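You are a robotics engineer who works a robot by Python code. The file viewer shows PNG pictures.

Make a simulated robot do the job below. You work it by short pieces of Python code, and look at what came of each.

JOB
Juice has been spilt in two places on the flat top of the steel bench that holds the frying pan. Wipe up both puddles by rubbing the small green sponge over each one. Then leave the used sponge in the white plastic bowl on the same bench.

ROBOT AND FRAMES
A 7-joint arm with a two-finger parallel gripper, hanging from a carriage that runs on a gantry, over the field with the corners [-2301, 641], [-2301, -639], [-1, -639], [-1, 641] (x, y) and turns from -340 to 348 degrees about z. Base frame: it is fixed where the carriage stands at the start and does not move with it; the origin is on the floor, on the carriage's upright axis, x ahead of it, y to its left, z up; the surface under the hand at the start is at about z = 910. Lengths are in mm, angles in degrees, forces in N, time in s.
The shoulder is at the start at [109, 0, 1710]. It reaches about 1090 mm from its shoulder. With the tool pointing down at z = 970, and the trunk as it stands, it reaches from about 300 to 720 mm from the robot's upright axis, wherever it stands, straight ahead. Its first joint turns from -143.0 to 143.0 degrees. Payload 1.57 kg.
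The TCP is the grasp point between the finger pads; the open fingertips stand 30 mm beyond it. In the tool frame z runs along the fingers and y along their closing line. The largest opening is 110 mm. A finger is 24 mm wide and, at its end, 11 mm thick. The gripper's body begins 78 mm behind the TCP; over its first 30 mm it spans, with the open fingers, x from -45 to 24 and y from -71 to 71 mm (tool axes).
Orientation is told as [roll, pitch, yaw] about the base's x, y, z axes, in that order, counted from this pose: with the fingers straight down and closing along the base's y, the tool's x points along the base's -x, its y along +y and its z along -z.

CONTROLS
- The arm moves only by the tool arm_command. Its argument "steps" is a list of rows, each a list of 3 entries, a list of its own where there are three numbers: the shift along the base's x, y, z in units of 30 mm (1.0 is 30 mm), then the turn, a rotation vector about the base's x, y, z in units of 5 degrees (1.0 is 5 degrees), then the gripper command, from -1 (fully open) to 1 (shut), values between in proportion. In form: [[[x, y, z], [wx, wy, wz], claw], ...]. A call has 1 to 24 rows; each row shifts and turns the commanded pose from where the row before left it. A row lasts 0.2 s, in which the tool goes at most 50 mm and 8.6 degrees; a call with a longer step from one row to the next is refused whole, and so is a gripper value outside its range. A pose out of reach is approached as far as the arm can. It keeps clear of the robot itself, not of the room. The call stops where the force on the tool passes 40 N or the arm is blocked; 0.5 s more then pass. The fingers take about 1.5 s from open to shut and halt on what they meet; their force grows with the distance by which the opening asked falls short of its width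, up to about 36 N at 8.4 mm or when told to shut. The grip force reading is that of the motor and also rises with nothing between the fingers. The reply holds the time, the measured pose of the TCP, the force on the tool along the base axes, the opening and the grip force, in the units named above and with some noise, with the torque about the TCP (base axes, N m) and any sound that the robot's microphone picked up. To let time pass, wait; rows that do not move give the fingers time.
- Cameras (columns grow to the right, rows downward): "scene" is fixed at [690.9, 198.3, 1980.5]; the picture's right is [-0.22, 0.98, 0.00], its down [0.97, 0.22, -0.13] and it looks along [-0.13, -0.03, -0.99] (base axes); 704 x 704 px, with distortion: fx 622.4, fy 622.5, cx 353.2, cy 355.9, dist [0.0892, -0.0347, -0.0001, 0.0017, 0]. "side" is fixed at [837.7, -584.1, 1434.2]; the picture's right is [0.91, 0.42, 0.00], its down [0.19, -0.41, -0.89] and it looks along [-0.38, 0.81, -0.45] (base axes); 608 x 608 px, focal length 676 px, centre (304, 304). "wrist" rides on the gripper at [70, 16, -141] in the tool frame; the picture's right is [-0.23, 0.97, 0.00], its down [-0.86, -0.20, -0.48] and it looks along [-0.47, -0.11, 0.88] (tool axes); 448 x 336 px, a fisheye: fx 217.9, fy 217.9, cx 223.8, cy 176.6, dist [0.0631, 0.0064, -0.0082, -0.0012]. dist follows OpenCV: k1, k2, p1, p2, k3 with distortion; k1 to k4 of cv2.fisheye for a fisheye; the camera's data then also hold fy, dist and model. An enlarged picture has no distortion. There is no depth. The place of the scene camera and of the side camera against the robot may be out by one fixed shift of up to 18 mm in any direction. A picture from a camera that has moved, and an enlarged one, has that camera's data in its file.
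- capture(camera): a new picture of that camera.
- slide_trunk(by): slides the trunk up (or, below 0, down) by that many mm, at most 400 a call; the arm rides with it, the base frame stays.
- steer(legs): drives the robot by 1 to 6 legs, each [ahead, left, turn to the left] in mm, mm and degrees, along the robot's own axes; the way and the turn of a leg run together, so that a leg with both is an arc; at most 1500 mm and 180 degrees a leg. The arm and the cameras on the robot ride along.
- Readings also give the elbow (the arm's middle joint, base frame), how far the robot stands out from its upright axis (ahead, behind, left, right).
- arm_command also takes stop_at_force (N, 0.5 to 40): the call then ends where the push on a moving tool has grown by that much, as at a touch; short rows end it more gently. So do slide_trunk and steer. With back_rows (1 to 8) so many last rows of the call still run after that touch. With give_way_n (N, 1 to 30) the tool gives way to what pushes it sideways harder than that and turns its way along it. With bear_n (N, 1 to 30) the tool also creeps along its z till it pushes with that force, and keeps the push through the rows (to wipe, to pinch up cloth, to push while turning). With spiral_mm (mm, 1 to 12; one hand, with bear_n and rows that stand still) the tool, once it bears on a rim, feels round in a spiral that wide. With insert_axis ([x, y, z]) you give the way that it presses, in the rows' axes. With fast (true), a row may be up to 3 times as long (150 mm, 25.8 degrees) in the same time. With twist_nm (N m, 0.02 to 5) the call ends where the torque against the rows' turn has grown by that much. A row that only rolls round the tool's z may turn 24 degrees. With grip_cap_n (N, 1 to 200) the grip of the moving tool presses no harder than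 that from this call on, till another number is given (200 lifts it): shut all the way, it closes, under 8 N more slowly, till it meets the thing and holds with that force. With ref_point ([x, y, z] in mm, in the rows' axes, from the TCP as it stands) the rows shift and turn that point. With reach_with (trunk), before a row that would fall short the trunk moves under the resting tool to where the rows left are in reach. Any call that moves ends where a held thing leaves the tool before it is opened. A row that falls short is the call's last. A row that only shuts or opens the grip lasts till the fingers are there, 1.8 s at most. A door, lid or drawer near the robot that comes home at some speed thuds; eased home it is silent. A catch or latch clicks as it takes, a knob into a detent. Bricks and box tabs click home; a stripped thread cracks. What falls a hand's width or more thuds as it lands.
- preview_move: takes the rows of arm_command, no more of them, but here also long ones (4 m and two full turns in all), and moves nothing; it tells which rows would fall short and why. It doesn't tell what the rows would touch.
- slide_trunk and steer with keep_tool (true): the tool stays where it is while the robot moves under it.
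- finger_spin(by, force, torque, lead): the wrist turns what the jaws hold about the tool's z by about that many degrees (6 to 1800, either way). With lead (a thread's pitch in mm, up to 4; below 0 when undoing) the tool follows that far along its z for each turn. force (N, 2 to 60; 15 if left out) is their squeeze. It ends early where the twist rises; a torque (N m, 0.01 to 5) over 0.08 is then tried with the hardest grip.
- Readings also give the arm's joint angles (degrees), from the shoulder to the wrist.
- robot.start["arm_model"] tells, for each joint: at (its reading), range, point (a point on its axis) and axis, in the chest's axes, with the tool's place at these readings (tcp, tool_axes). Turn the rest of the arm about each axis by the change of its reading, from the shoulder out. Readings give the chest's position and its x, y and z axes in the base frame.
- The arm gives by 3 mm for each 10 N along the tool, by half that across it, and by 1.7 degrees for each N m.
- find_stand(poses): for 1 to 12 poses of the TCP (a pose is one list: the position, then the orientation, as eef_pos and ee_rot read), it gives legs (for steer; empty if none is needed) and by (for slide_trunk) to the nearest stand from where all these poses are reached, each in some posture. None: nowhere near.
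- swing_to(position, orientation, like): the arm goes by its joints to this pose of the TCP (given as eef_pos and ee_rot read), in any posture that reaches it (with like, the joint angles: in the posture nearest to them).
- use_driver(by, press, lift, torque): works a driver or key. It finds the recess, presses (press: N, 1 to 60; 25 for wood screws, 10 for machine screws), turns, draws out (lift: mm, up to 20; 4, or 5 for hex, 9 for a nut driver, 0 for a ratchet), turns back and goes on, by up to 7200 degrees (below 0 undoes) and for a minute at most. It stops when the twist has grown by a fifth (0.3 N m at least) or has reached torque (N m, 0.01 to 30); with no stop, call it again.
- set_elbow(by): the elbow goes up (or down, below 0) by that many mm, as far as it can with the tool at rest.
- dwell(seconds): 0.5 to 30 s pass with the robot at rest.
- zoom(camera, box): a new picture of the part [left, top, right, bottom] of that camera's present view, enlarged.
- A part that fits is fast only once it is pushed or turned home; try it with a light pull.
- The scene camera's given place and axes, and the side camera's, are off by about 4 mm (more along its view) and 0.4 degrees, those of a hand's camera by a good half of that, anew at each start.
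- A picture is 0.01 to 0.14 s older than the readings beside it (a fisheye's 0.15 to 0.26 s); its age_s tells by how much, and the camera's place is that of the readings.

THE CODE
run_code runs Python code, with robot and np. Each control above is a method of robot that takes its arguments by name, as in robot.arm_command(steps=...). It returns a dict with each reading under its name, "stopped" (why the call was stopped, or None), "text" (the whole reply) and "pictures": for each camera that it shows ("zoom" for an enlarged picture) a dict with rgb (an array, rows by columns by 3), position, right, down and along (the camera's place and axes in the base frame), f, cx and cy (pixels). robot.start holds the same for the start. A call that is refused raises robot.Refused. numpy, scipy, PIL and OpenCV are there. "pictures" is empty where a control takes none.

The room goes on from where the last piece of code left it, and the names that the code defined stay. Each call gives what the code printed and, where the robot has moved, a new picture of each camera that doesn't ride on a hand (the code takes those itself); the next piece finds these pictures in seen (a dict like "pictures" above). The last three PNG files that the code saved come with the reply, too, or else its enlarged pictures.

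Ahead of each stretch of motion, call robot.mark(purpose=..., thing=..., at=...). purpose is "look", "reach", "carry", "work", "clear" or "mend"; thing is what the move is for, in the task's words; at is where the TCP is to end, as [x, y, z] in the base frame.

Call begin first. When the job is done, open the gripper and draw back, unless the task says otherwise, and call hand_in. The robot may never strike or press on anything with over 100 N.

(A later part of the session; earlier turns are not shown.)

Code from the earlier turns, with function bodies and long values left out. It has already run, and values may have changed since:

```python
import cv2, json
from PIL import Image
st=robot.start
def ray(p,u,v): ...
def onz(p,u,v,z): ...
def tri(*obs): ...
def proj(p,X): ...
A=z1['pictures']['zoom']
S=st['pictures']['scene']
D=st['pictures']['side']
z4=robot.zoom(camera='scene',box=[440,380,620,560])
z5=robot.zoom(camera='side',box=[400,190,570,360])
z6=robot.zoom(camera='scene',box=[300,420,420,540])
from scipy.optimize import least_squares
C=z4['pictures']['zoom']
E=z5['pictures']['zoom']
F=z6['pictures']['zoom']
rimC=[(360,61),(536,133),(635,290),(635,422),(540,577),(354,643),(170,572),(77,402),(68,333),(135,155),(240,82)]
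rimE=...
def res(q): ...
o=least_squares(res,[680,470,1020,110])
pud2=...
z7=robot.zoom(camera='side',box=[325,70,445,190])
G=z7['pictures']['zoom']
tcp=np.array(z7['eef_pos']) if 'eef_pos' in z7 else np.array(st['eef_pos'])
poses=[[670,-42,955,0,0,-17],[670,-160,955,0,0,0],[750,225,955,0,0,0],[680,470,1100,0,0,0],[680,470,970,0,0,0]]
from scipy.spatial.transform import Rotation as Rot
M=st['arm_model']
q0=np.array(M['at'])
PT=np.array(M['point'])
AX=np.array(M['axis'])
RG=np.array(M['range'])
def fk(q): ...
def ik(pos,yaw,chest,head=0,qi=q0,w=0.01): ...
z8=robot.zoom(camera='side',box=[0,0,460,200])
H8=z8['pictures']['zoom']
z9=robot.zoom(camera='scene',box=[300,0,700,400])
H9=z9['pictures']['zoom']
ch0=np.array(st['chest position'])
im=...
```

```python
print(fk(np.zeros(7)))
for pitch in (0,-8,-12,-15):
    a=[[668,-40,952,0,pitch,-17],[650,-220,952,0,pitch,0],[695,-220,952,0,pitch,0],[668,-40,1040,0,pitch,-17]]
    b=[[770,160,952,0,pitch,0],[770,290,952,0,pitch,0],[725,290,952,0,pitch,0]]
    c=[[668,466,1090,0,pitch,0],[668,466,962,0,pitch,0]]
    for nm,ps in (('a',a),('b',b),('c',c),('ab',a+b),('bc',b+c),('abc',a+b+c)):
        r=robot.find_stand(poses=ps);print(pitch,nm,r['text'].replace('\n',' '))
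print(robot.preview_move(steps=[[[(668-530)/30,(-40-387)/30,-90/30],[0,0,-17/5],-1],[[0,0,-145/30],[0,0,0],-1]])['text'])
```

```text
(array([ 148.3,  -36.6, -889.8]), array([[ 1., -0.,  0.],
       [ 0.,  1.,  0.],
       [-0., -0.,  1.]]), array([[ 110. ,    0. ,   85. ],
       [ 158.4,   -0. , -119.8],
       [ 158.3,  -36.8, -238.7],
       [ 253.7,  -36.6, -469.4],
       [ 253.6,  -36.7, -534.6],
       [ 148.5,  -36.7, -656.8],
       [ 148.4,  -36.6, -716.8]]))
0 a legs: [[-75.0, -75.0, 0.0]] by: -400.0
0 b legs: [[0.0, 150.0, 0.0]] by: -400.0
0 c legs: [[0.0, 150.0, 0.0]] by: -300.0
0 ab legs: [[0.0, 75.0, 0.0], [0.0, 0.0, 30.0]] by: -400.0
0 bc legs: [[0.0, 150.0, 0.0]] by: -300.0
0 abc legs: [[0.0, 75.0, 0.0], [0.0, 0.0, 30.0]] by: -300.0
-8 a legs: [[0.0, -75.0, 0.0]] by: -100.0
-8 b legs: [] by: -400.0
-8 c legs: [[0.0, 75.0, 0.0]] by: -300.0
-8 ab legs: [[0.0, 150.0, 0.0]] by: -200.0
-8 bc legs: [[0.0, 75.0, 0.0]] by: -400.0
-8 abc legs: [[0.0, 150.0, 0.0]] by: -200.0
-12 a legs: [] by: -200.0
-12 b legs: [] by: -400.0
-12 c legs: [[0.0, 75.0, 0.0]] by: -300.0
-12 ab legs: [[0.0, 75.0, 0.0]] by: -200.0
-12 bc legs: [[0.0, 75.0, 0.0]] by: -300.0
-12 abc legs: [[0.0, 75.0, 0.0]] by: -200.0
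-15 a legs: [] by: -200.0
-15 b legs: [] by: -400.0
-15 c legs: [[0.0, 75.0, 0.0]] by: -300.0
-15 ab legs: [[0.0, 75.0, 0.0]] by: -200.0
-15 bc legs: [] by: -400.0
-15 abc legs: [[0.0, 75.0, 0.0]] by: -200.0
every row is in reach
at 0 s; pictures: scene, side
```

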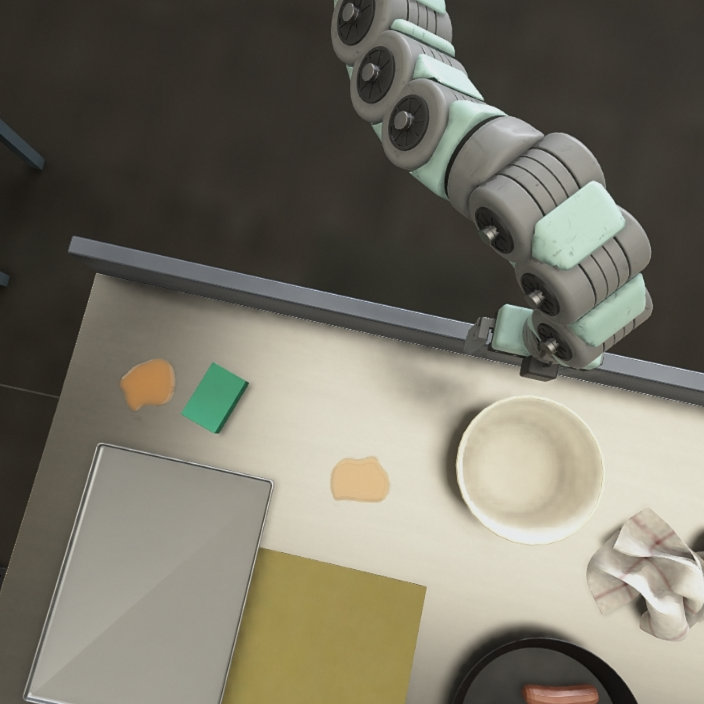

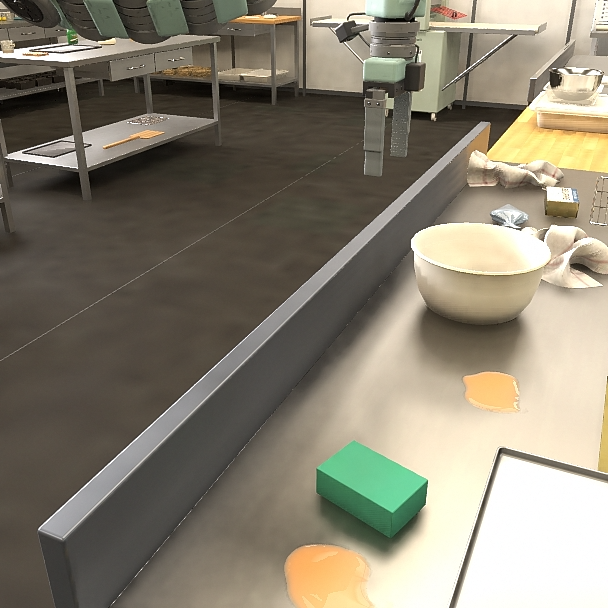

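```python
def fk(q):
    R=np.eye(3);p=np.array([110,0,85.]);pts=[p.copy()]
    chain=[(0,(0,0,-1),85)]+[(1,(0,-1,0),65)]*3+[(2,(-1,0,0),65)]*2+[(3,(0,-1,0),65)]*4+[(4,(0,0,-1),60)]+[(5,(0,-1,0),65)]*2+[(5,(0,-1,0),60),(6,(0,0,-1),173)]
    for j,a,L in chain:
        R=R@Rot.from_rotvec(np.array(a)*np.radians(q[j])).as_matrix();p=p+R@[0,0,-L];pts.append(p.copy())
    return p,R,np.array(pts)
print(fk(q0)[0],M['tcp']);print(np.round(fk(q0)[1],3).tolist())
for dz in (-100,-150,-200,-250,-300):
    q=q0.copy()
    for cy,pos,yaw in ((0,[600,150,1080],-8),(0,[668,-40,952],-17),(0,[690,-220,952],0),(0,[650,-220,952],0),(0,[670,-120,1020],0),(330,[770,160,952],0),(330,[770,290,952],0),(330,[670,466,1090],0),(330,[670,466,965],0)):
        ch=np.array([-1,cy,1626+dz])
        q,e,pts=ik(pos,yaw,ch,qi=q)
        print(dz,cy,pos,'err %.1f'%e,q,'low',pts[:-3,2].min().round())
for z in (1188,1230,1260):
    print(z,ik([668,-40,z],-17,np.array([-1,0,1626.]))[:2])
    print(robot.preview_move(steps=[[[(668-530)/30,(-40-387)/30,(z-1188)/30],[0,0,-17/5],-1]])['text'])
```

```text
[ 531.3  386.6 -436.3] [531.6, 386.7, -437.4]
[[1.0, 0.0, -0.0], [-0.0, 1.0, -0.001], [0.0, 0.001, 1.0]]
-100 0 [600, 150, 1080] err 10.5 [-44.9   9.9  36.   21.7  70.5 -39.   49.6] low 1277.0
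-100 0 [668, -40, 952] err 0.0 [-31.2  12.1  26.6  13.4  41.1 -33.6  19.3] low 1239.0
-100 0 [690, -220, 952] err 0.0 [ -1.5  19.2  14.9   7.4  15.4 -30.3 -24.1] low 1241.0
-100 0 [650, -220, 952] err 0.0 [ -6.5  14.6  20.9  12.3  29.3 -33.4 -19.7] low 1239.0
-100 0 [670, -120, 1020] err 0.0 [-15.7  13.8  24.4  16.6  38.2 -38.   -3.7] low 1258.0
-100 330 [770, 160, 952] err 23.5 [ 14.4  24.7   0.    0.5   0.  -24.3 -14.4] low 1249.0
-100 330 [770, 290, 952] err 9.0 [  3.5  24.6  -0.    0.5  -0.  -24.9  -3.5] low 1246.0
-100 330 [670, 466, 1090] err 8.4 [ 34.9  37.  -36.   -7.9  22.1 -22.6  26.9] low 1381.0
-100 330 [670, 466, 965] err 0.0 [ 26.7  30.3 -28.3  -8.8   0.8 -18.4  29.4] low 1260.0
-150 0 [600, 150, 1080] err 39.6 [-37.4  10.4  36.   24.3  76.6 -39.   53.8] low 1232.0
-150 0 [668, -40, 952] err 0.0 [-29.4  12.2  28.4  15.7  45.5 -36.5  22.6] low 1206.0
-150 0 [690, -220, 952] err 0.0 [ -5.4  18.7  18.7  10.1  20.2 -33.9 -22.8] low 1236.0
-150 0 [650, -220, 952] err 0.0 [ -7.5  14.6  23.8  14.4  34.3 -36.3 -17.1] low 1209.0
-150 0 [670, -120, 1020] err 0.0 [-23.8  14.4  31.4  15.6  46.5 -39.   -3.7] low 1238.0
-150 330 [770, 160, 952] err 10.8 [ 14.4  26.1   0.    0.5   0.  -26.4 -14.4] low 1245.0
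-150 330 [770, 290, 952] err 0.0 [ 15.9  26.4  -8.3  -0.2  -3.1 -26.3   1. ] low 1243.0
-150 330 [670, 466, 1090] err 17.5 [ 37.5  37.  -36.   -4.9  21.1 -26.8  28.8] low 1380.0
-150 330 [670, 466, 965] err 0.0 [ 35.3  31.8 -34.3  -7.2   5.6 -21.   30.7] low 1259.0
-200 0 [600, 150, 1080] err 65.4 [-30.   11.4  36.   26.7  83.6 -39.   58.3] low 1189.0
-200 0 [668, -40, 952] err 0.0 [-27.9  13.   30.   17.4  49.1 -39.   25. ] low 1173.0
-200 0 [690, -220, 952] err 0.0 [ -7.1  18.9  21.1  12.   23.1 -36.8 -21.6] low 1201.0
-200 0 [650, -220, 952] err 0.0 [ -7.5  15.1  25.8  16.   38.  -38.9 -15.1] low 1178.0
-200 0 [670, -120, 1020] err 13.1 [-35.3  18.1  36.   11.1  38.  -39.  -13.9] low 1230.0
-200 330 [770, 160, 952] err 1.0 [ 14.1  27.6   0.2   0.7   0.1 -28.5 -14.5] low 1242.0
-200 330 [770, 290, 952] err 0.0 [ 27.4  27.7 -16.1   0.   -3.6 -28.1   5. ] low 1242.0
-200 330 [670, 466, 1090] err 20.8 [ 39.8  37.  -36.   -1.9  20.8 -30.6  30.7] low 1356.0
-200 330 [670, 466, 965] err 1.6 [ 33.5  37.  -36.   -9.4  22.9 -20.5  25.8] low 1258.0
-250 0 [600, 150, 1080] err 64.2 [-72.9  32.8  36.    4.3 -12.2 -39.    4.8] low 1295.0
-250 0 [668, -40, 952] err 23.0 [-45.   37.   36.   -7.3 -22.2 -24.   -0.6] low 1240.0
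-250 0 [690, -220, 952] err 0.0 [-19.1  35.4  28.9  -7.  -14.4 -23.8 -33. ] low 1244.0
-250 0 [650, -220, 952] err 6.3 [-27.1  37.   36.   -7.1 -21.5 -23.5 -36. ] low 1244.0
-250 0 [670, -120, 1020] err 22.8 [-40.5  37.   36.   -3.1 -21.  -29.2 -28.4] low 1306.0
-250 330 [770, 160, 952] err 0.0 [ -0.6  30.1  10.3  -0.9  -0.1 -28.9 -20. ] low 1242.0
-250 330 [770, 290, 952] err 0.0 [-24.7  31.   19.3  -2.2  -1.9 -27.9 -13.6] low 1242.0
-250 330 [670, 466, 1090] err 16.2 [-68.3  30.8  36.    6.1  -3.6 -39.   -5.2] low 1289.0
-250 330 [670, 466, 965] err 8.0 [-60.1  17.4  36.   11.7  40.7 -39.   13.5] low 1175.0
-300 0 [600, 150, 1080] err 57.2 [-75.   37.   36.    3.8 -25.  -39.    2.9] low 1256.0
-300 0 [668, -40, 952] err 31.0 [-47.6  37.   36.   -4.2 -21.4 -28.2  -2.6] low 1241.0
-300 0 [690, -220, 952] err 0.0 [-24.5  36.2  31.8  -4.5 -16.9 -27.  -35. ] low 1243.0
-300 0 [650, -220, 952] err 13.9 [-29.6  37.   36.   -4.1 -20.8 -27.5 -37.8] low 1242.0
-300 0 [670, -120, 1020] err 20.5 [-42.   29.3  36.    6.3   1.2 -39.  -29.6] low 1230.0
-300 330 [770, 160, 952] err 0.0 [ -4.9  29.3  13.2   3.1   1.  -33.4 -21.3] low 1228.0
-300 330 [770, 290, 952] err 0.0 [-27.6  28.5  21.1   4.    3.1 -34.2 -13.9] low 1220.0
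-300 330 [670, 466, 1090] err 9.1 [-70.6  34.9  36.    5.6 -16.  -39.   -8. ] low 1250.0
-300 330 [670, 466, 965] err 18.1 [-65.1  23.8  36.    8.1  18.8 -39.    2.2] low 1179.0
1188 (array([-36.3,  13.4,  36. ,  15.5,  54.9, -39. ,  23.1]), np.float64(3.7124571881667268))
would fall short: row 1 (row 1: joint 3, 6 at its end (1 is at the shoulder); short by 412.0 mm and 16.0 degrees; another posture of the arm reaches the last pose; with reach_with the robot looks for a place from which the rows are in reach)
1230 (array([-45.6,  20.2,  36. ,   9.4,  30.3, -39. ,   6.7]), np.float64(27.192726590522007))
would fall short: row 1 (row 1: joint 3, 6 at its end (1 is at the shoulder); short by 426.0 mm and 16.0 degrees; no clear posture reaches the last pose from here; it does with the tool turned by [-7.0, 13.0, 0.0] degrees about the base axes; with reach_with the robot looks for a place from which the rows are in reach)
1260 (array([-47.9,  24. ,  36. ,   7.6,  17.5, -39. ,   0.9]), np.float64(30.947094689647663))
would fall short: row 1 (row 1: joint 3, 6 at its end (1 is at the shoulder); short by 432.0 mm and 16.0 degrees; no clear posture reaches the last pose from here; it does with the tool turned by [-7.0, 13.0, 0.0] degrees about the base axes; with reach_with the robot looks for a place from which the rows are in reach)
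at 0 s; pictures: scene, side
```

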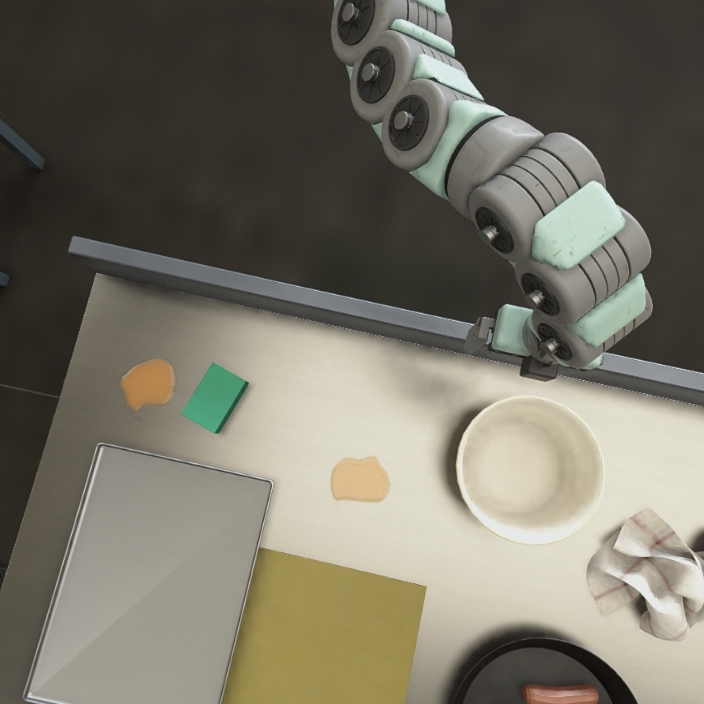

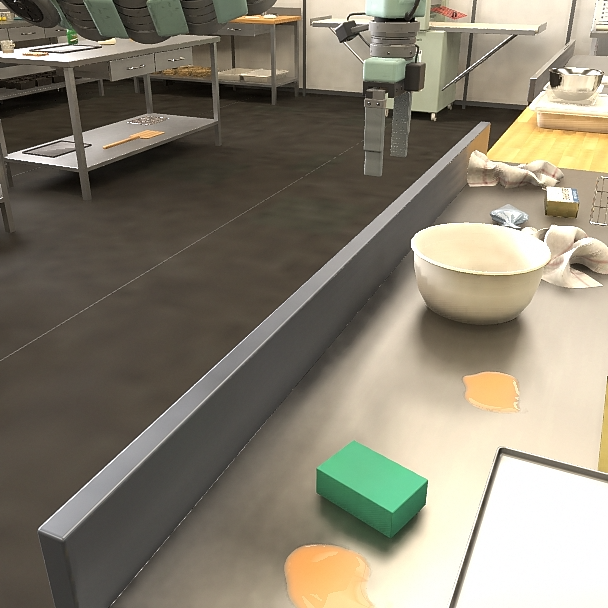

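```python
def Rm(pitch,yaw): return Rot.from_euler('xyz',[0,pitch,yaw],degrees=True)
def ik(pos,R,chest,qi=q0,w=0.01):
    Rt=R.as_matrix();pt=np.array(pos)-chest
    def r(q):
        p,Rr,_=fk(q)
        return np.r_[p-pt,300*Rot.from_matrix(Rr@Rt.T).as_rotvec(),w*(q-qi)*np.linalg.norm(AX,axis=1)]
    o=least_squares(r,np.clip(qi,RG[:,0]+.01,RG[:,1]-.01),bounds=(RG[:,0],RG[:,1]),max_nfev=40)
    return o.x,np.linalg.norm(o.fun[:6]),fk(o.x)[2]+chest
for pitch in (0,-10):
  for dz in (-80,-130):
    q=q0.copy()
    for cy,pos,yaw in ((0,[668,-40,1040],-17),(0,[668,-40,952],-17),(0,[690,-220,952],0),(0,[645,-120,952],0),(0,[690,-120,1000],0),(260,[770,160,952],0),(260,[770,290,952],0),(260,[720,300,1085],0),(260,[665,466,1085],0),(260,[665,466,960],0),(260,[650,466,1110],0)):
        ch=np.array([-1,cy,1626+dz])
        q,e,pts=ik(pos,Rm(pitch,yaw),ch,qi=q)
        print(pitch,dz,cy,pos,'err %.1f'%e,q)
```

```text
0 -80 0 [668, -40, 1040] err 0.0 [-43.1  12.   36.   12.1  53.1 -35.3  18.9]
0 -80 0 [668, -40, 952] err 0.0 [-38.7  12.4  29.   10.   42.5 -31.2  15.1]
0 -80 0 [690, -220, 952] err 0.0 [ -0.4  20.1  13.7   5.3  13.2 -28.2 -25.2]
0 -80 0 [645, -120, 952] err 0.0 [ -9.4  11.4  18.2  16.8  30.6 -35.   -4.5]
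0 -80 0 [690, -120, 1000] err 0.0 [ -9.9  15.3  17.   14.3  24.  -35.6  -8.5]
0 -80 260 [770, 160, 952] err 19.4 [  8.6  24.    0.    0.5   0.  -23.8  -8.6]
0 -80 260 [770, 290, 952] err 14.6 [ -2.6  24.   -0.    0.5  -0.  -24.    2.6]
0 -80 260 [720, 300, 1085] err 0.0 [ 19.7  17.9 -19.4  14.8 -24.6 -39.    1.4]
0 -80 260 [665, 466, 1085] err 0.0 [ 10.2  16.2 -25.9  15.2 -35.6 -39.   15.3]
0 -80 260 [665, 466, 960] err 0.0 [  5.7  15.7 -18.3  11.  -24.1 -32.2  20. ]
0 -80 260 [650, 466, 1110] err 0.0 [ 20.2  15.5 -34.   13.9 -45.8 -39.   15.7]
0 -130 0 [668, -40, 1040] err 0.0 [-37.5  12.9  36.   14.9  54.8 -38.3  22.6]
0 -130 0 [668, -40, 952] err 0.0 [-36.1  11.9  30.8  13.2  47.2 -34.4  19.9]
0 -130 0 [690, -220, 952] err 0.0 [ -6.4  19.1  18.7   8.4  19.2 -32.1 -24.2]
0 -130 0 [645, -120, 952] err 0.0 [-13.7  11.4  23.9  17.9  41.1 -37.   -0.9]
0 -130 0 [690, -120, 1000] err 0.0 [-14.7  15.7  22.   15.2  31.1 -37.9  -6.9]
0 -130 260 [770, 160, 952] err 5.5 [  8.6  25.5   0.    0.6   0.  -26.   -8.6]
0 -130 260 [770, 290, 952] err 0.6 [ -2.6  25.4  -0.    0.6  -0.  -26.2   2.6]
0 -130 260 [720, 300, 1085] err 0.0 [ 40.9  21.6 -31.9   8.8 -24.3 -37.1  11.2]
0 -130 260 [665, 466, 1085] err 0.0 [ 28.6  19.1 -36.    9.9 -34.3 -38.   24.7]
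0 -130 260 [665, 466, 960] err 0.0 [ 21.8  16.7 -28.8   8.4 -33.2 -32.6  23.5]
0 -130 260 [650, 466, 1110] err 13.8 [ 28.8  20.8 -36.    9.5 -28.8 -39.   27.7]
-10 -80 0 [668, -40, 1040] err 0.0 [-33.5   7.8  36.   18.7  60.7 -33.3  33.9]
-10 -80 0 [668, -40, 952] err 0.0 [-35.8   7.2  30.5  15.8  50.1 -29.5  29.2]
-10 -80 0 [690, -220, 952] err 0.0 [-10.1  14.4  22.3  10.3  34.7 -28.  -22.1]
-10 -80 0 [645, -120, 952] err 0.0 [-16.1   7.2  26.6  18.6  49.  -30.6   3.2]
-10 -80 0 [690, -120, 1000] err 0.0 [-17.9  10.9  26.1  16.6  44.3 -32.3  -1.4]
-10 -80 260 [770, 160, 952] err 0.0 [ -5.9  19.5  10.    6.2  12.5 -25.1 -12.6]
-10 -80 260 [770, 290, 952] err 0.0 [-18.   18.3  10.2   8.1  11.4 -26.3   1. ]
-10 -80 260 [720, 300, 1085] err 0.0 [-21.9  13.9  18.8  20.4  30.7 -38.4  14.1]
-10 -80 260 [665, 466, 1085] err 0.0 [-42.   12.7  22.3  21.4  35.4 -39.   34.8]
-10 -80 260 [665, 466, 960] err 0.0 [-41.3  11.4  15.9  17.3  21.9 -32.4  29.1]
-10 -80 260 [650, 466, 1110] err 0.0 [-47.8  12.1  29.6  21.6  49.2 -39.   40. ]
-10 -130 0 [668, -40, 1040] err 0.0 [-28.2   9.5  36.   20.9  62.3 -36.1  35.7]
-10 -130 0 [668, -40, 952] err 0.0 [-30.7   7.8  31.6  18.6  52.8 -32.5  32.3]
-10 -130 0 [690, -220, 952] err 0.0 [-10.6  13.8  25.1  12.9  39.3 -31.1 -18.2]
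-10 -130 0 [645, -120, 952] err 0.0 [-12.1   7.8  27.8  21.   52.5 -33.4   6.5]
-10 -130 0 [690, -120, 1000] err 0.0 [-15.1  11.6  27.1  18.7  47.2 -35.    1.4]
-10 -130 260 [770, 160, 952] err 0.0 [-11.1  18.5  14.4   9.7  17.8 -29.2 -11. ]
-10 -130 260 [770, 290, 952] err 0.0 [-22.2  17.5  14.   11.2  16.5 -30.1   2.4]
-10 -130 260 [720, 300, 1085] err 0.0 [-30.8  14.9  27.5  19.3  43.2 -39.   16. ]
-10 -130 260 [665, 466, 1085] err 0.0 [-52.3  13.4  32.2  19.7  49.7 -39.   36.4]
-10 -130 260 [665, 466, 960] err 0.0 [-51.5  11.1  25.6  17.3  37.9 -33.6  33. ]
-10 -130 260 [650, 466, 1110] err 8.4 [-53.7  12.8  36.   20.5  58.6 -39.   40.2]
at 0 s; pictures: none, as the robot has not moved
```

```python
last=st
def keep(r):
    global last
    last=r
    print({k:r.get(k) for k in ('stopped','time_s','eef_pos','ee_rot','force','moment','width','grasp_force','joint angles','chest position')})
    extra=[l for l in r['text'].split('\n') if not any(l.startswith(k) for k in ('time_s','eef_pos','ee_rot','force','moment','width','grasp_force','joint angles','elbow','trunk travel','robot x','stands out','chest'))]
    if extra: print('  >>',extra)
    return r
def claw(w): return float(np.clip(1-w/55,-1,1))
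def path_rows(wps,R1=None,c=-1,step=36,p0=None,R0=None,blend=0,ease=True,nmin=3,turn=(0,1)):
    p0=np.array(last['eef_pos'] if p0 is None else p0,float)
    R0=Rot.from_euler('xyz',last['ee_rot'],degrees=True) if R0 is None else R0
    P=np.array([p0]+[np.array(w,float) for w in wps])
    pts=[P[0]]
    for i in range(1,len(P)-1):
        a,b=P[i-1]-P[i],P[i+1]-P[i];la,lb=np.linalg.norm(a),np.linalg.norm(b)
        d=min(blend,la/2,lb/2)
        for t in np.linspace(0,1,9): pts.append(P[i]+(1-t)**2*a/la*d+t**2*b/lb*d)
    pts=np.array(pts+[P[-1]]);s=np.r_[0,np.cumsum(np.linalg.norm(np.diff(pts,axis=0),axis=1)+1e-9)]
    rv=np.zeros(3) if R1 is None else np.degrees((R1*R0.inv()).as_rotvec())
    n=max(nmin,int(np.ceil(s[-1]/step))+(2 if ease else 0),int(np.ceil(np.linalg.norm(rv)/6))+1)
    w=np.ones(n)
    if ease:
        for i in range(n): w[i]=min(1,(i+1)/3,(n-i)/3)
    u=np.r_[0,np.cumsum(w)]/w.sum()
    Q=np.array([np.interp(u*s[-1],s,pts[:,k]) for k in range(3)]).T
    ur=np.clip((u-turn[0])/(turn[1]-turn[0]),0,1)
    return [[((Q[i+1]-Q[i])/30).tolist(),(rv*(ur[i+1]-ur[i])/5).tolist(),c] for i in range(n)]
robot.mark(purpose='reach',thing='small green sponge',at=[664,-39,952])
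keep(robot.slide_trunk(by=-80))
Rg=Rm(-10,-17.1)
rows=path_rows([[600,190,1095],[658,-37,1020]],Rg,claw(94),step=42,blend=100)
pv=robot.preview_move(steps=rows)['text'];print(len(rows),pv)
if pv.startswith('every'):
    keep(robot.arm_command(steps=rows))
    W1=robot.capture(camera='wrist')['pictures']['wrist']
    Image.fromarray(W1['rgb']).resize((1344,1008),Image.BICUBIC).save('w1.png')
```

```text
{'stopped': None, 'time_s': 1.6, 'eef_pos': [528.9, 386.1, 1108.4], 'ee_rot': [0.1, 0.1, 0.0], 'force': [-0.2, 0.1, 0.2], 'moment': [-0.02, 0.04, -0.01], 'width': 110.0, 'grasp_force': 0.1, 'joint angles': [-82.5, 14.7, 34.6, 14.9, 49.7, -39.4, 50.3], 'chest position': [-1.6, 0.5, 1543.0]}
13 every row is in reach
{'stopped': None, 'time_s': 4.9, 'eef_pos': [658.7, -39.2, 1017.8], 'ee_rot': [-0.1, -10.4, -17.1], 'force': [0.5, -0.2, -0.5], 'moment': [0.0, 0.01, 0.02], 'width': 93.8, 'grasp_force': 0.0, 'joint angles': [-24.8, 7.9, 30.0, 21.3, 51.8, -34.3, 35.4], 'chest position': [-1.3, -0.1, 1545.1]}
  >> ["joints allow a turn about the tool's z of: [150.0, -200.0]"]
at 5 s; pictures: scene, side, w1.png
```

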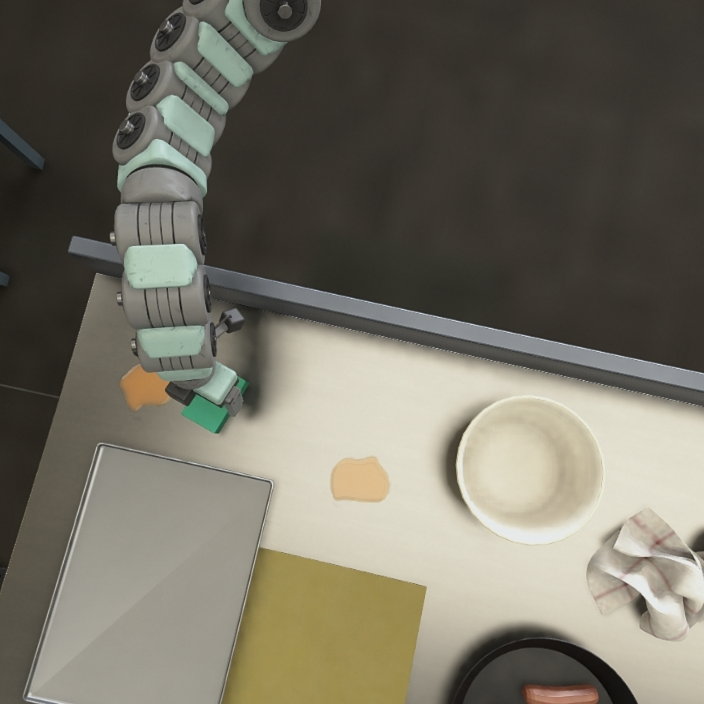

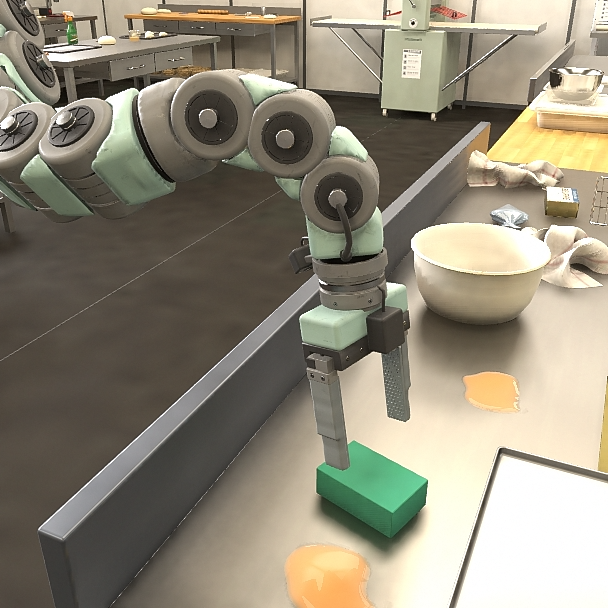

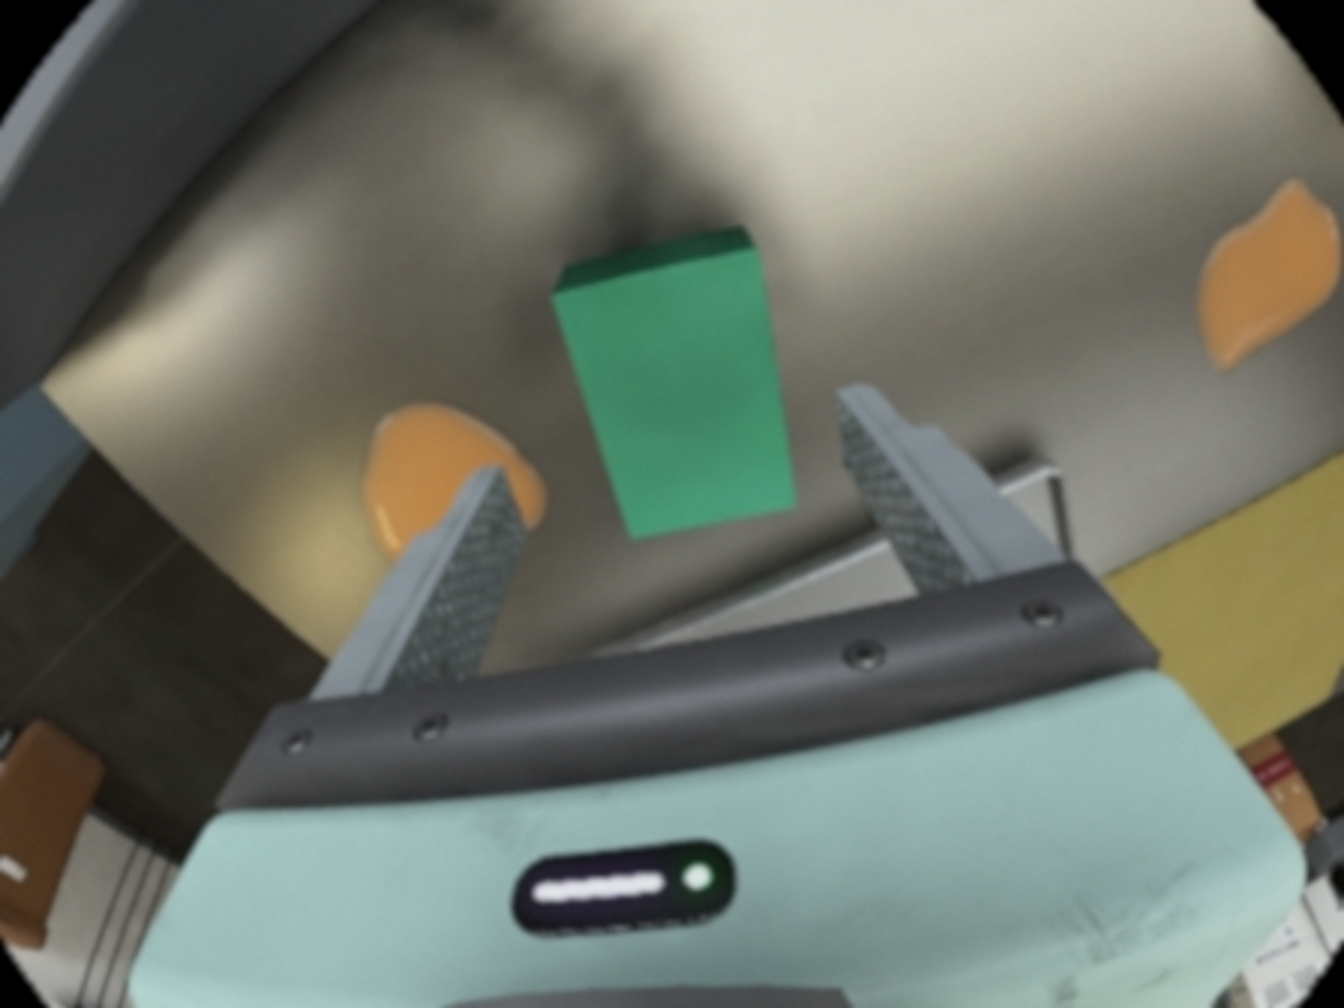

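```python
def w(u,v): return ((u+.5)/3-.5,(v+.5)/3-.5)
for z in (942,945,948):
    T=np.array([onz(W1,*w(*uv),z) for uv in [(552,296),(757,247),(797,507),(632,540)]])
    print(z,T,T.mean(0),[np.linalg.norm(T[i]-T[(i+1)%4]).round(1) for i in range(4)],np.degrees(np.arctan2(*((T[2]+T[3]-T[0]-T[1])[[1,0]]))))
print('bottom',onz(W1,*w(567,266),910),onz(W1,*w(744,226),910))
print('pud1',np.array([onz(W1,*w(*uv),910) for uv in [(365,485),(378,420),(425,402),(490,425),(545,490),(535,527),(392,560)]]))
print('pud2',np.array([onz(W1,*w(*uv),910) for uv in [(1293,180),(1335,220),(1338,270),(1290,325),(1225,369),(1198,300),(1215,245),(1260,215)]]))
print('tray',onz(W1,*w(1055,464),927),onz(W1,*w(700,618),927))
print('bench corner',onz(W1,*w(42,383),910))
G=robot.zoom(camera='side',box=[290,380,450,540])['pictures']['zoom']
im=G['rgb'].copy()
Rn=Rot.from_euler('xyz',last['ee_rot'],degrees=True)
im2=np.array(Image.open('w1.png'))
for sx in(-12,12):
    for sy in (-58,-47,47,58):
        X=np.array(last['eef_pos'])+Rn.apply([sx,sy,-30])
        u,v=proj(G,X);cv2.circle(im,(int(u),int(v)),2,(255,0,0),-1)
        u,v=proj(W1,X)*3+1;cv2.circle(im2,(int(u),int(v)),3,(255,0,0),-1)
Image.fromarray(im).save('z7.png');Image.fromarray(im2[200:700,350:1050]).save('w1b.png')
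```

```text
942 [[614.3 -53.3 942. ]
 [633.5   9.5 942. ]
 [731.8 -21.1 942. ]
 [712.  -84.6 942. ]] [672.9 -37.4 942. ] [np.float64(65.7), np.float64(103.0), np.float64(66.5), np.float64(102.5)] -17.514240527654184
945 [[613.7 -52.5 945. ]
 [632.6   9.5 945. ]
 [729.5 -20.7 945. ]
 [709.9 -83.2 945. ]] [671.4 -36.7 945. ] [np.float64(64.8), np.float64(101.4), np.float64(65.5), np.float64(101.0)] -17.514240527654184
948 [[613.1 -51.6 948. ]
 [631.7   9.4 948. ]
 [727.1 -20.3 948. ]
 [707.9 -81.9 948. ]] [669.9 -36.1 948. ] [np.float64(63.8), np.float64(99.9), np.float64(64.5), np.float64(99.5)] -17.514240527654174
bottom [614.4 -51.6 910. ] [634.    9.6 910. ]
pud1 [[ 643.4 -184.7  910. ]
 [ 622.9 -155.3  910. ]
 [ 628.2 -132.3  910. ]
 [ 651.6 -116.2  910. ]
 [ 690.1 -116.2  910. ]
 [ 704.2 -132.5  910. ]
 [ 682.6 -206.3  910. ]]
pud2 [[712.3 250.1 910. ]
 [741.7 279.5 910. ]
 [769.9 281.7 910. ]
 [787.5 244.4 910. ]
 [793.8 198.7 910. ]
 [748.8 184.4 910. ]
 [726.1 197.3 910. ]
 [721.8 226.4 910. ]]
tray [783.8  89.3 927. ] [780.4 -89.6 927. ]
bench corner [ 500.5 -292.6  910. ]
at 5 s; pictures: z7.png, w1b.png
```

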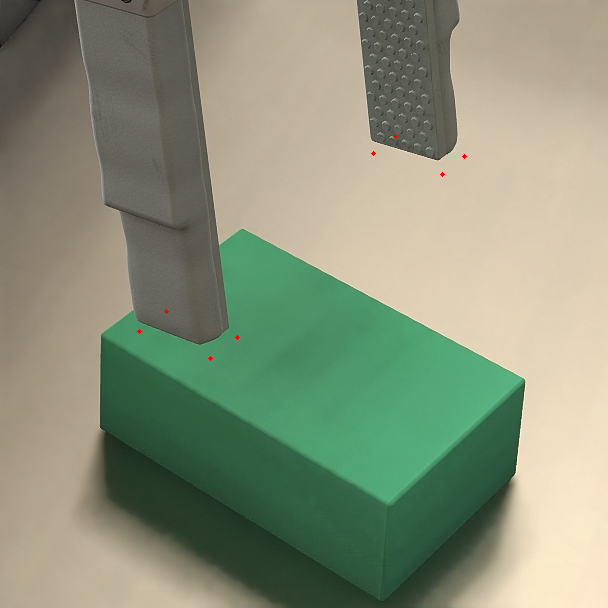

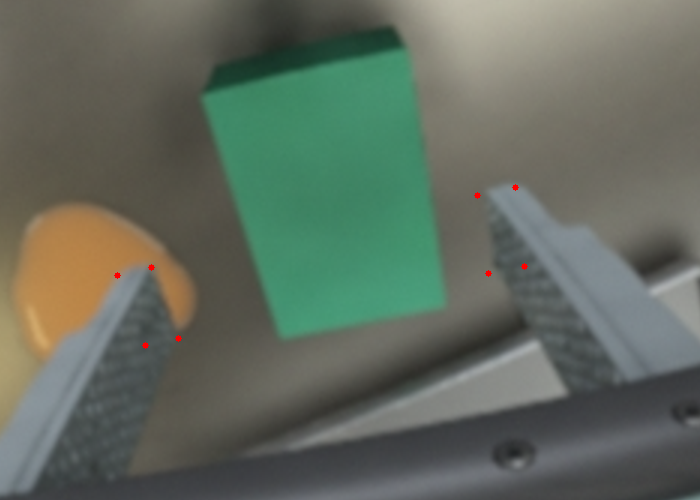

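```python
robot.mark(purpose='reach',thing='small green sponge',at=[667.5,-37,953])
rows=path_rows([[667.5,-37,953]],Rm(-10,-17.3),claw(94),step=25)
rows.append([[0,0,0],[0,0,0],1])
pv=robot.preview_move(steps=rows)['text'];print(len(rows),pv)
if pv.startswith('every'):
    keep(robot.arm_command(steps=rows,grip_cap_n=20))
    grasp=dict(last)
    G=robot.zoom(camera='side',box=[290,400,450,560])['pictures']['zoom'];Image.fromarray(G['rgb']).save('z7.png')
    W2=robot.capture(camera='wrist')['pictures']['wrist']
    Image.fromarray(W2['rgb']).resize((1344,1008),Image.BICUBIC).save('w2.png')
```

```text
6 every row is in reach
{'stopped': None, 'time_s': 10.2, 'eef_pos': [669.2, -32.7, 954.0], 'ee_rot': [-0.3, -9.7, -17.0], 'force': [-0.3, -0.1, 3.4], 'moment': [-0.02, 0.02, -0.02], 'width': 30.8, 'grasp_force': 12.4, 'joint angles': [-31.1, 8.0, 27.6, 17.2, 44.6, -30.9, 29.8], 'chest position': [-1.2, -0.2, 1545.1]}
  >> ["joints allow a turn about the tool's z of: [140.0, -200.0]"]
at 10 s; pictures: scene, side, z7.png, w2.png
```

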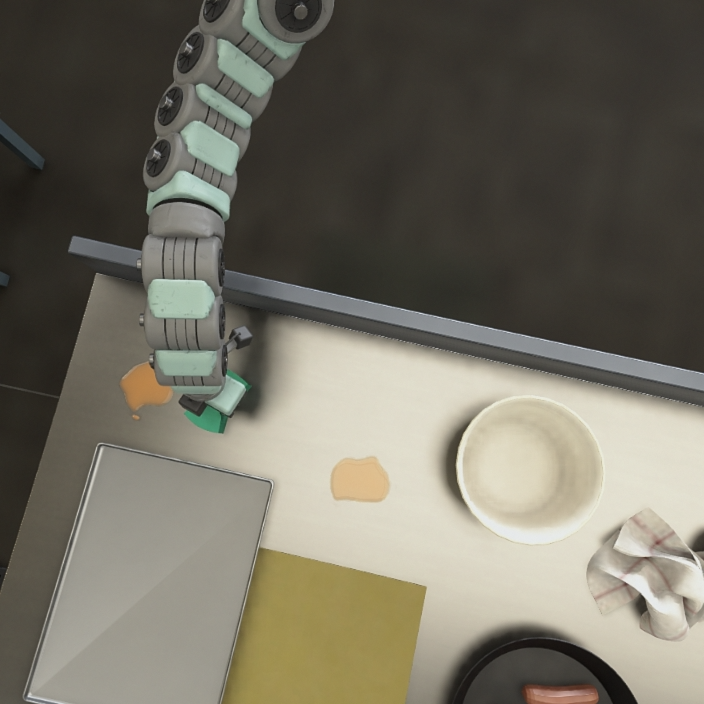

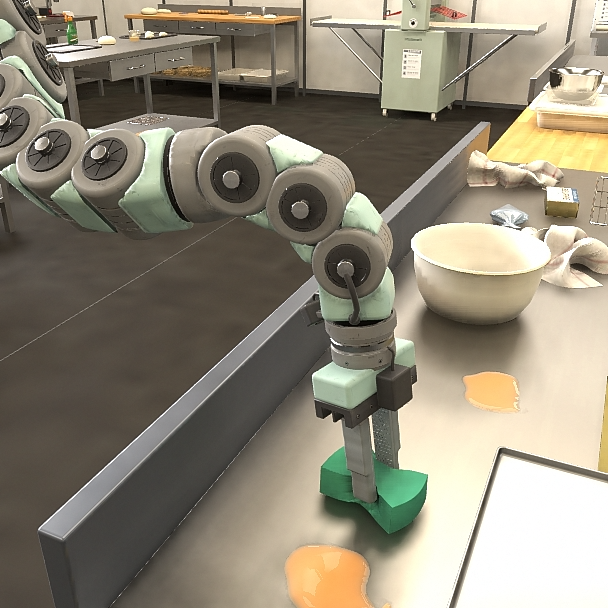

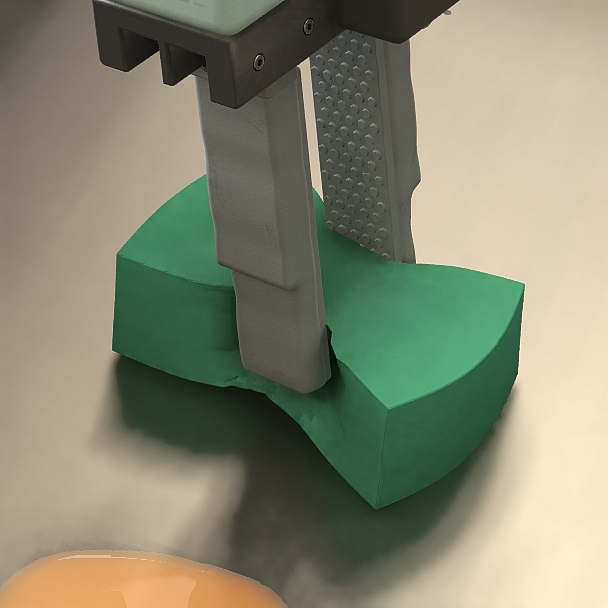

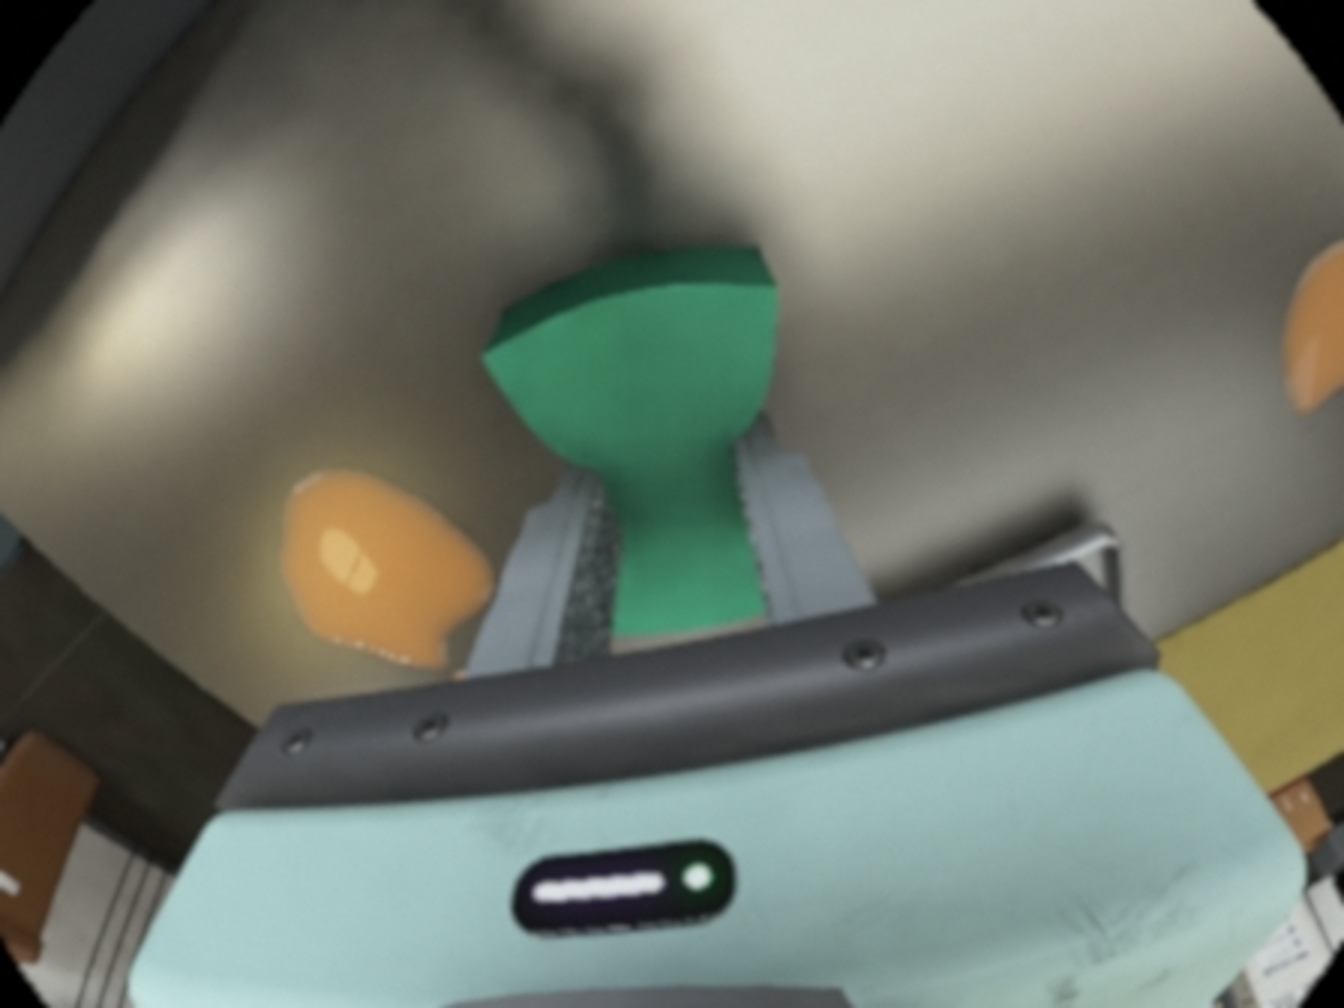

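```python
r=robot.zoom(camera='scene',box=[90,330,230,470]);A2=r['pictures']['zoom'];print(r['text'])
Image.fromarray(A2['rgb']).save('z1.png')
def juice(p,z=911,off=(0,0),amin=6):
    hsv=cv2.cvtColor(p['rgb'],cv2.COLOR_RGB2HSV)
    m=((hsv[...,0]>=8)&(hsv[...,0]<=20)&(hsv[...,1]>75)&(hsv[...,2]>60)).astype(np.uint8)
    cs,_=cv2.findContours(m,cv2.RETR_EXTERNAL,cv2.CHAIN_APPROX_SIMPLE);out=[]
    for c in cs:
        if cv2.contourArea(c)<amin: continue
        X=np.array([onz(p,*uv,z)[:2]+off for uv in c[:,0].astype(float)])
        print('blob',X.min(0),X.max(0),'area',round(cv2.contourArea(X.astype(np.float32))));out.append(X)
    return out
OFF=(-4,6)
_=juice(A2,off=OFF)
```

```text
5.06 times; it has an f, cx and cy of its own
blob [ 727.5 -170.5] [ 735.2 -157.2] area 73
blob [ 634.5 -205.6] [ 722.  -113.9] area 4449
at 10 s; pictures: z1.png
```

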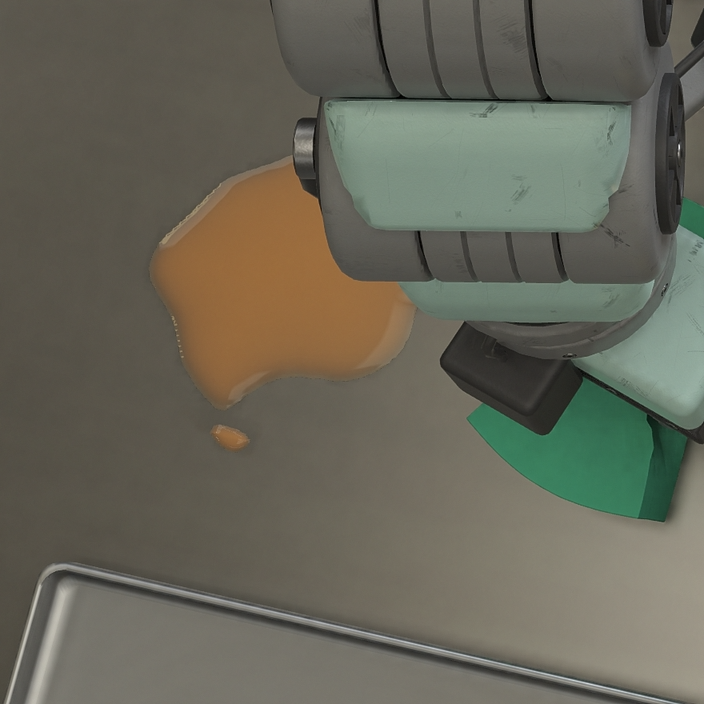

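```python
CG=claw(40);Rw=Rm(-10,0)
robot.mark(purpose='carry',thing='small green sponge to the first puddle',at=[695,-100,954])
rows=path_rows([[672,-38,978],[693,-92,978],[695,-100,954]],Rw,CG,step=20,blend=18,turn=(0.12,0.85))
pv=robot.preview_move(steps=rows)['text'];print(len(rows),pv)
def sidezoom(half=90,name='z7.png'):
    u,v=proj(D,np.array(last['eef_pos'])-[0,0,25])
    u=np.clip(u,half,608-half);v=np.clip(v,half,608-half)
    G=robot.zoom(camera='side',box=[int(u-half),int(v-half),int(u+half),int(v+half)])['pictures']['zoom'];Image.fromarray(G['rgb']).save(name);return G
def wrist(name='w2.png'):
    W=robot.capture(camera='wrist')['pictures']['wrist']
    Image.fromarray(W['rgb']).resize((896,672),Image.BICUBIC).save(name);return W
if pv.startswith('every'):
    keep(robot.arm_command(steps=rows))
    sidezoom()
```

```text
8 every row is in reach
{'stopped': None, 'time_s': 12.1, 'eef_pos': [693.7, -102.3, 954.9], 'ee_rot': [0.5, -9.9, -0.4], 'force': [-0.1, 0.9, 1.8], 'moment': [0.04, 0.03, 0.0], 'width': 42.1, 'grasp_force': 7.7, 'joint angles': [-26.1, 11.0, 26.9, 12.9, 44.1, -29.0, -3.8], 'chest position': [-1.2, -0.1, 1545.1]}
  >> ["joints allow a turn about the tool's z of: [200.0, -170.0]"]
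at 12 s; pictures: scene, side, z7.png
```

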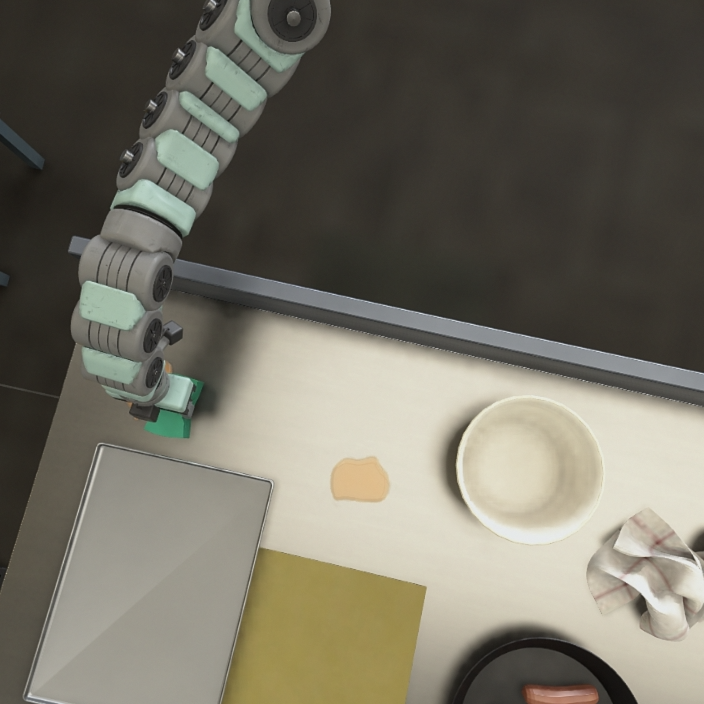

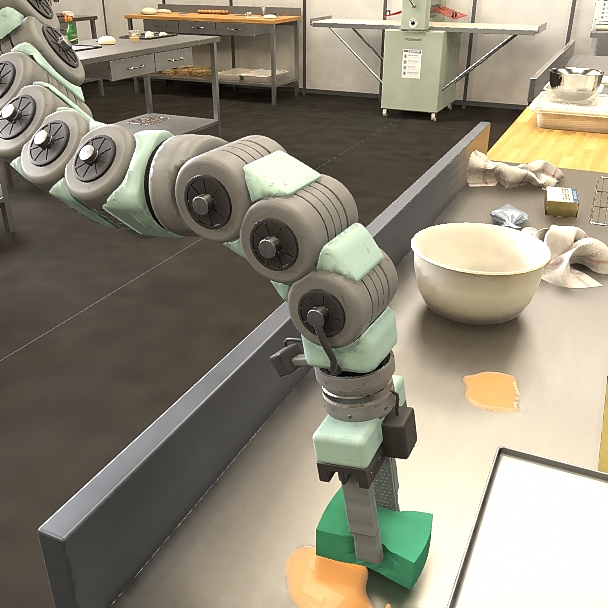

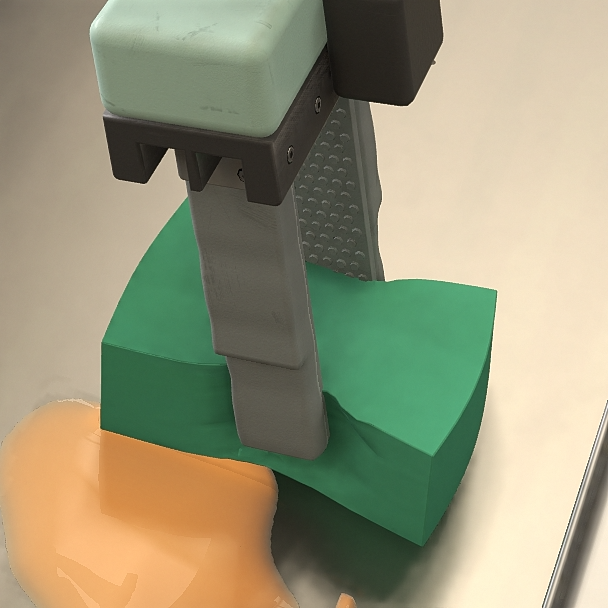

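```python
robot.mark(purpose='work',thing='first puddle of juice',at=[656,-100,951])
rows=path_rows([[699,-212,954.9],[658,-212,954.9],[656,-100,954.9]],None,CG,step=11,blend=18,ease=False)
pv=robot.preview_move(steps=rows)['text'];print(len(rows),pv)
if pv.startswith('every'):
    try:
        keep(robot.arm_command(steps=rows,bear_n=5,insert_axis=[0,0,-1]))
    except robot.Refused as e:
        print('refused',e);keep(robot.arm_command(steps=rows,bear_n=5))
    sidezoom();W=wrist()
```

```text
23 every row is in reach
{'stopped': None, 'time_s': 17.2, 'eef_pos': [657.8, -103.3, 949.5], 'ee_rot': [-0.2, -10.0, -0.4], 'force': [0.9, -3.1, 4.9], 'moment': [-0.08, -0.05, -0.02], 'width': 42.2, 'grasp_force': 7.7, 'joint angles': [-19.7, 7.7, 26.7, 17.7, 47.9, -30.4, 4.5], 'chest position': [-1.0, -0.5, 1545.1]}
  >> ["joints allow a turn about the tool's z of: [170.0, -170.0]"]
at 17 s; pictures: scene, side, z7.png, w2.png
```

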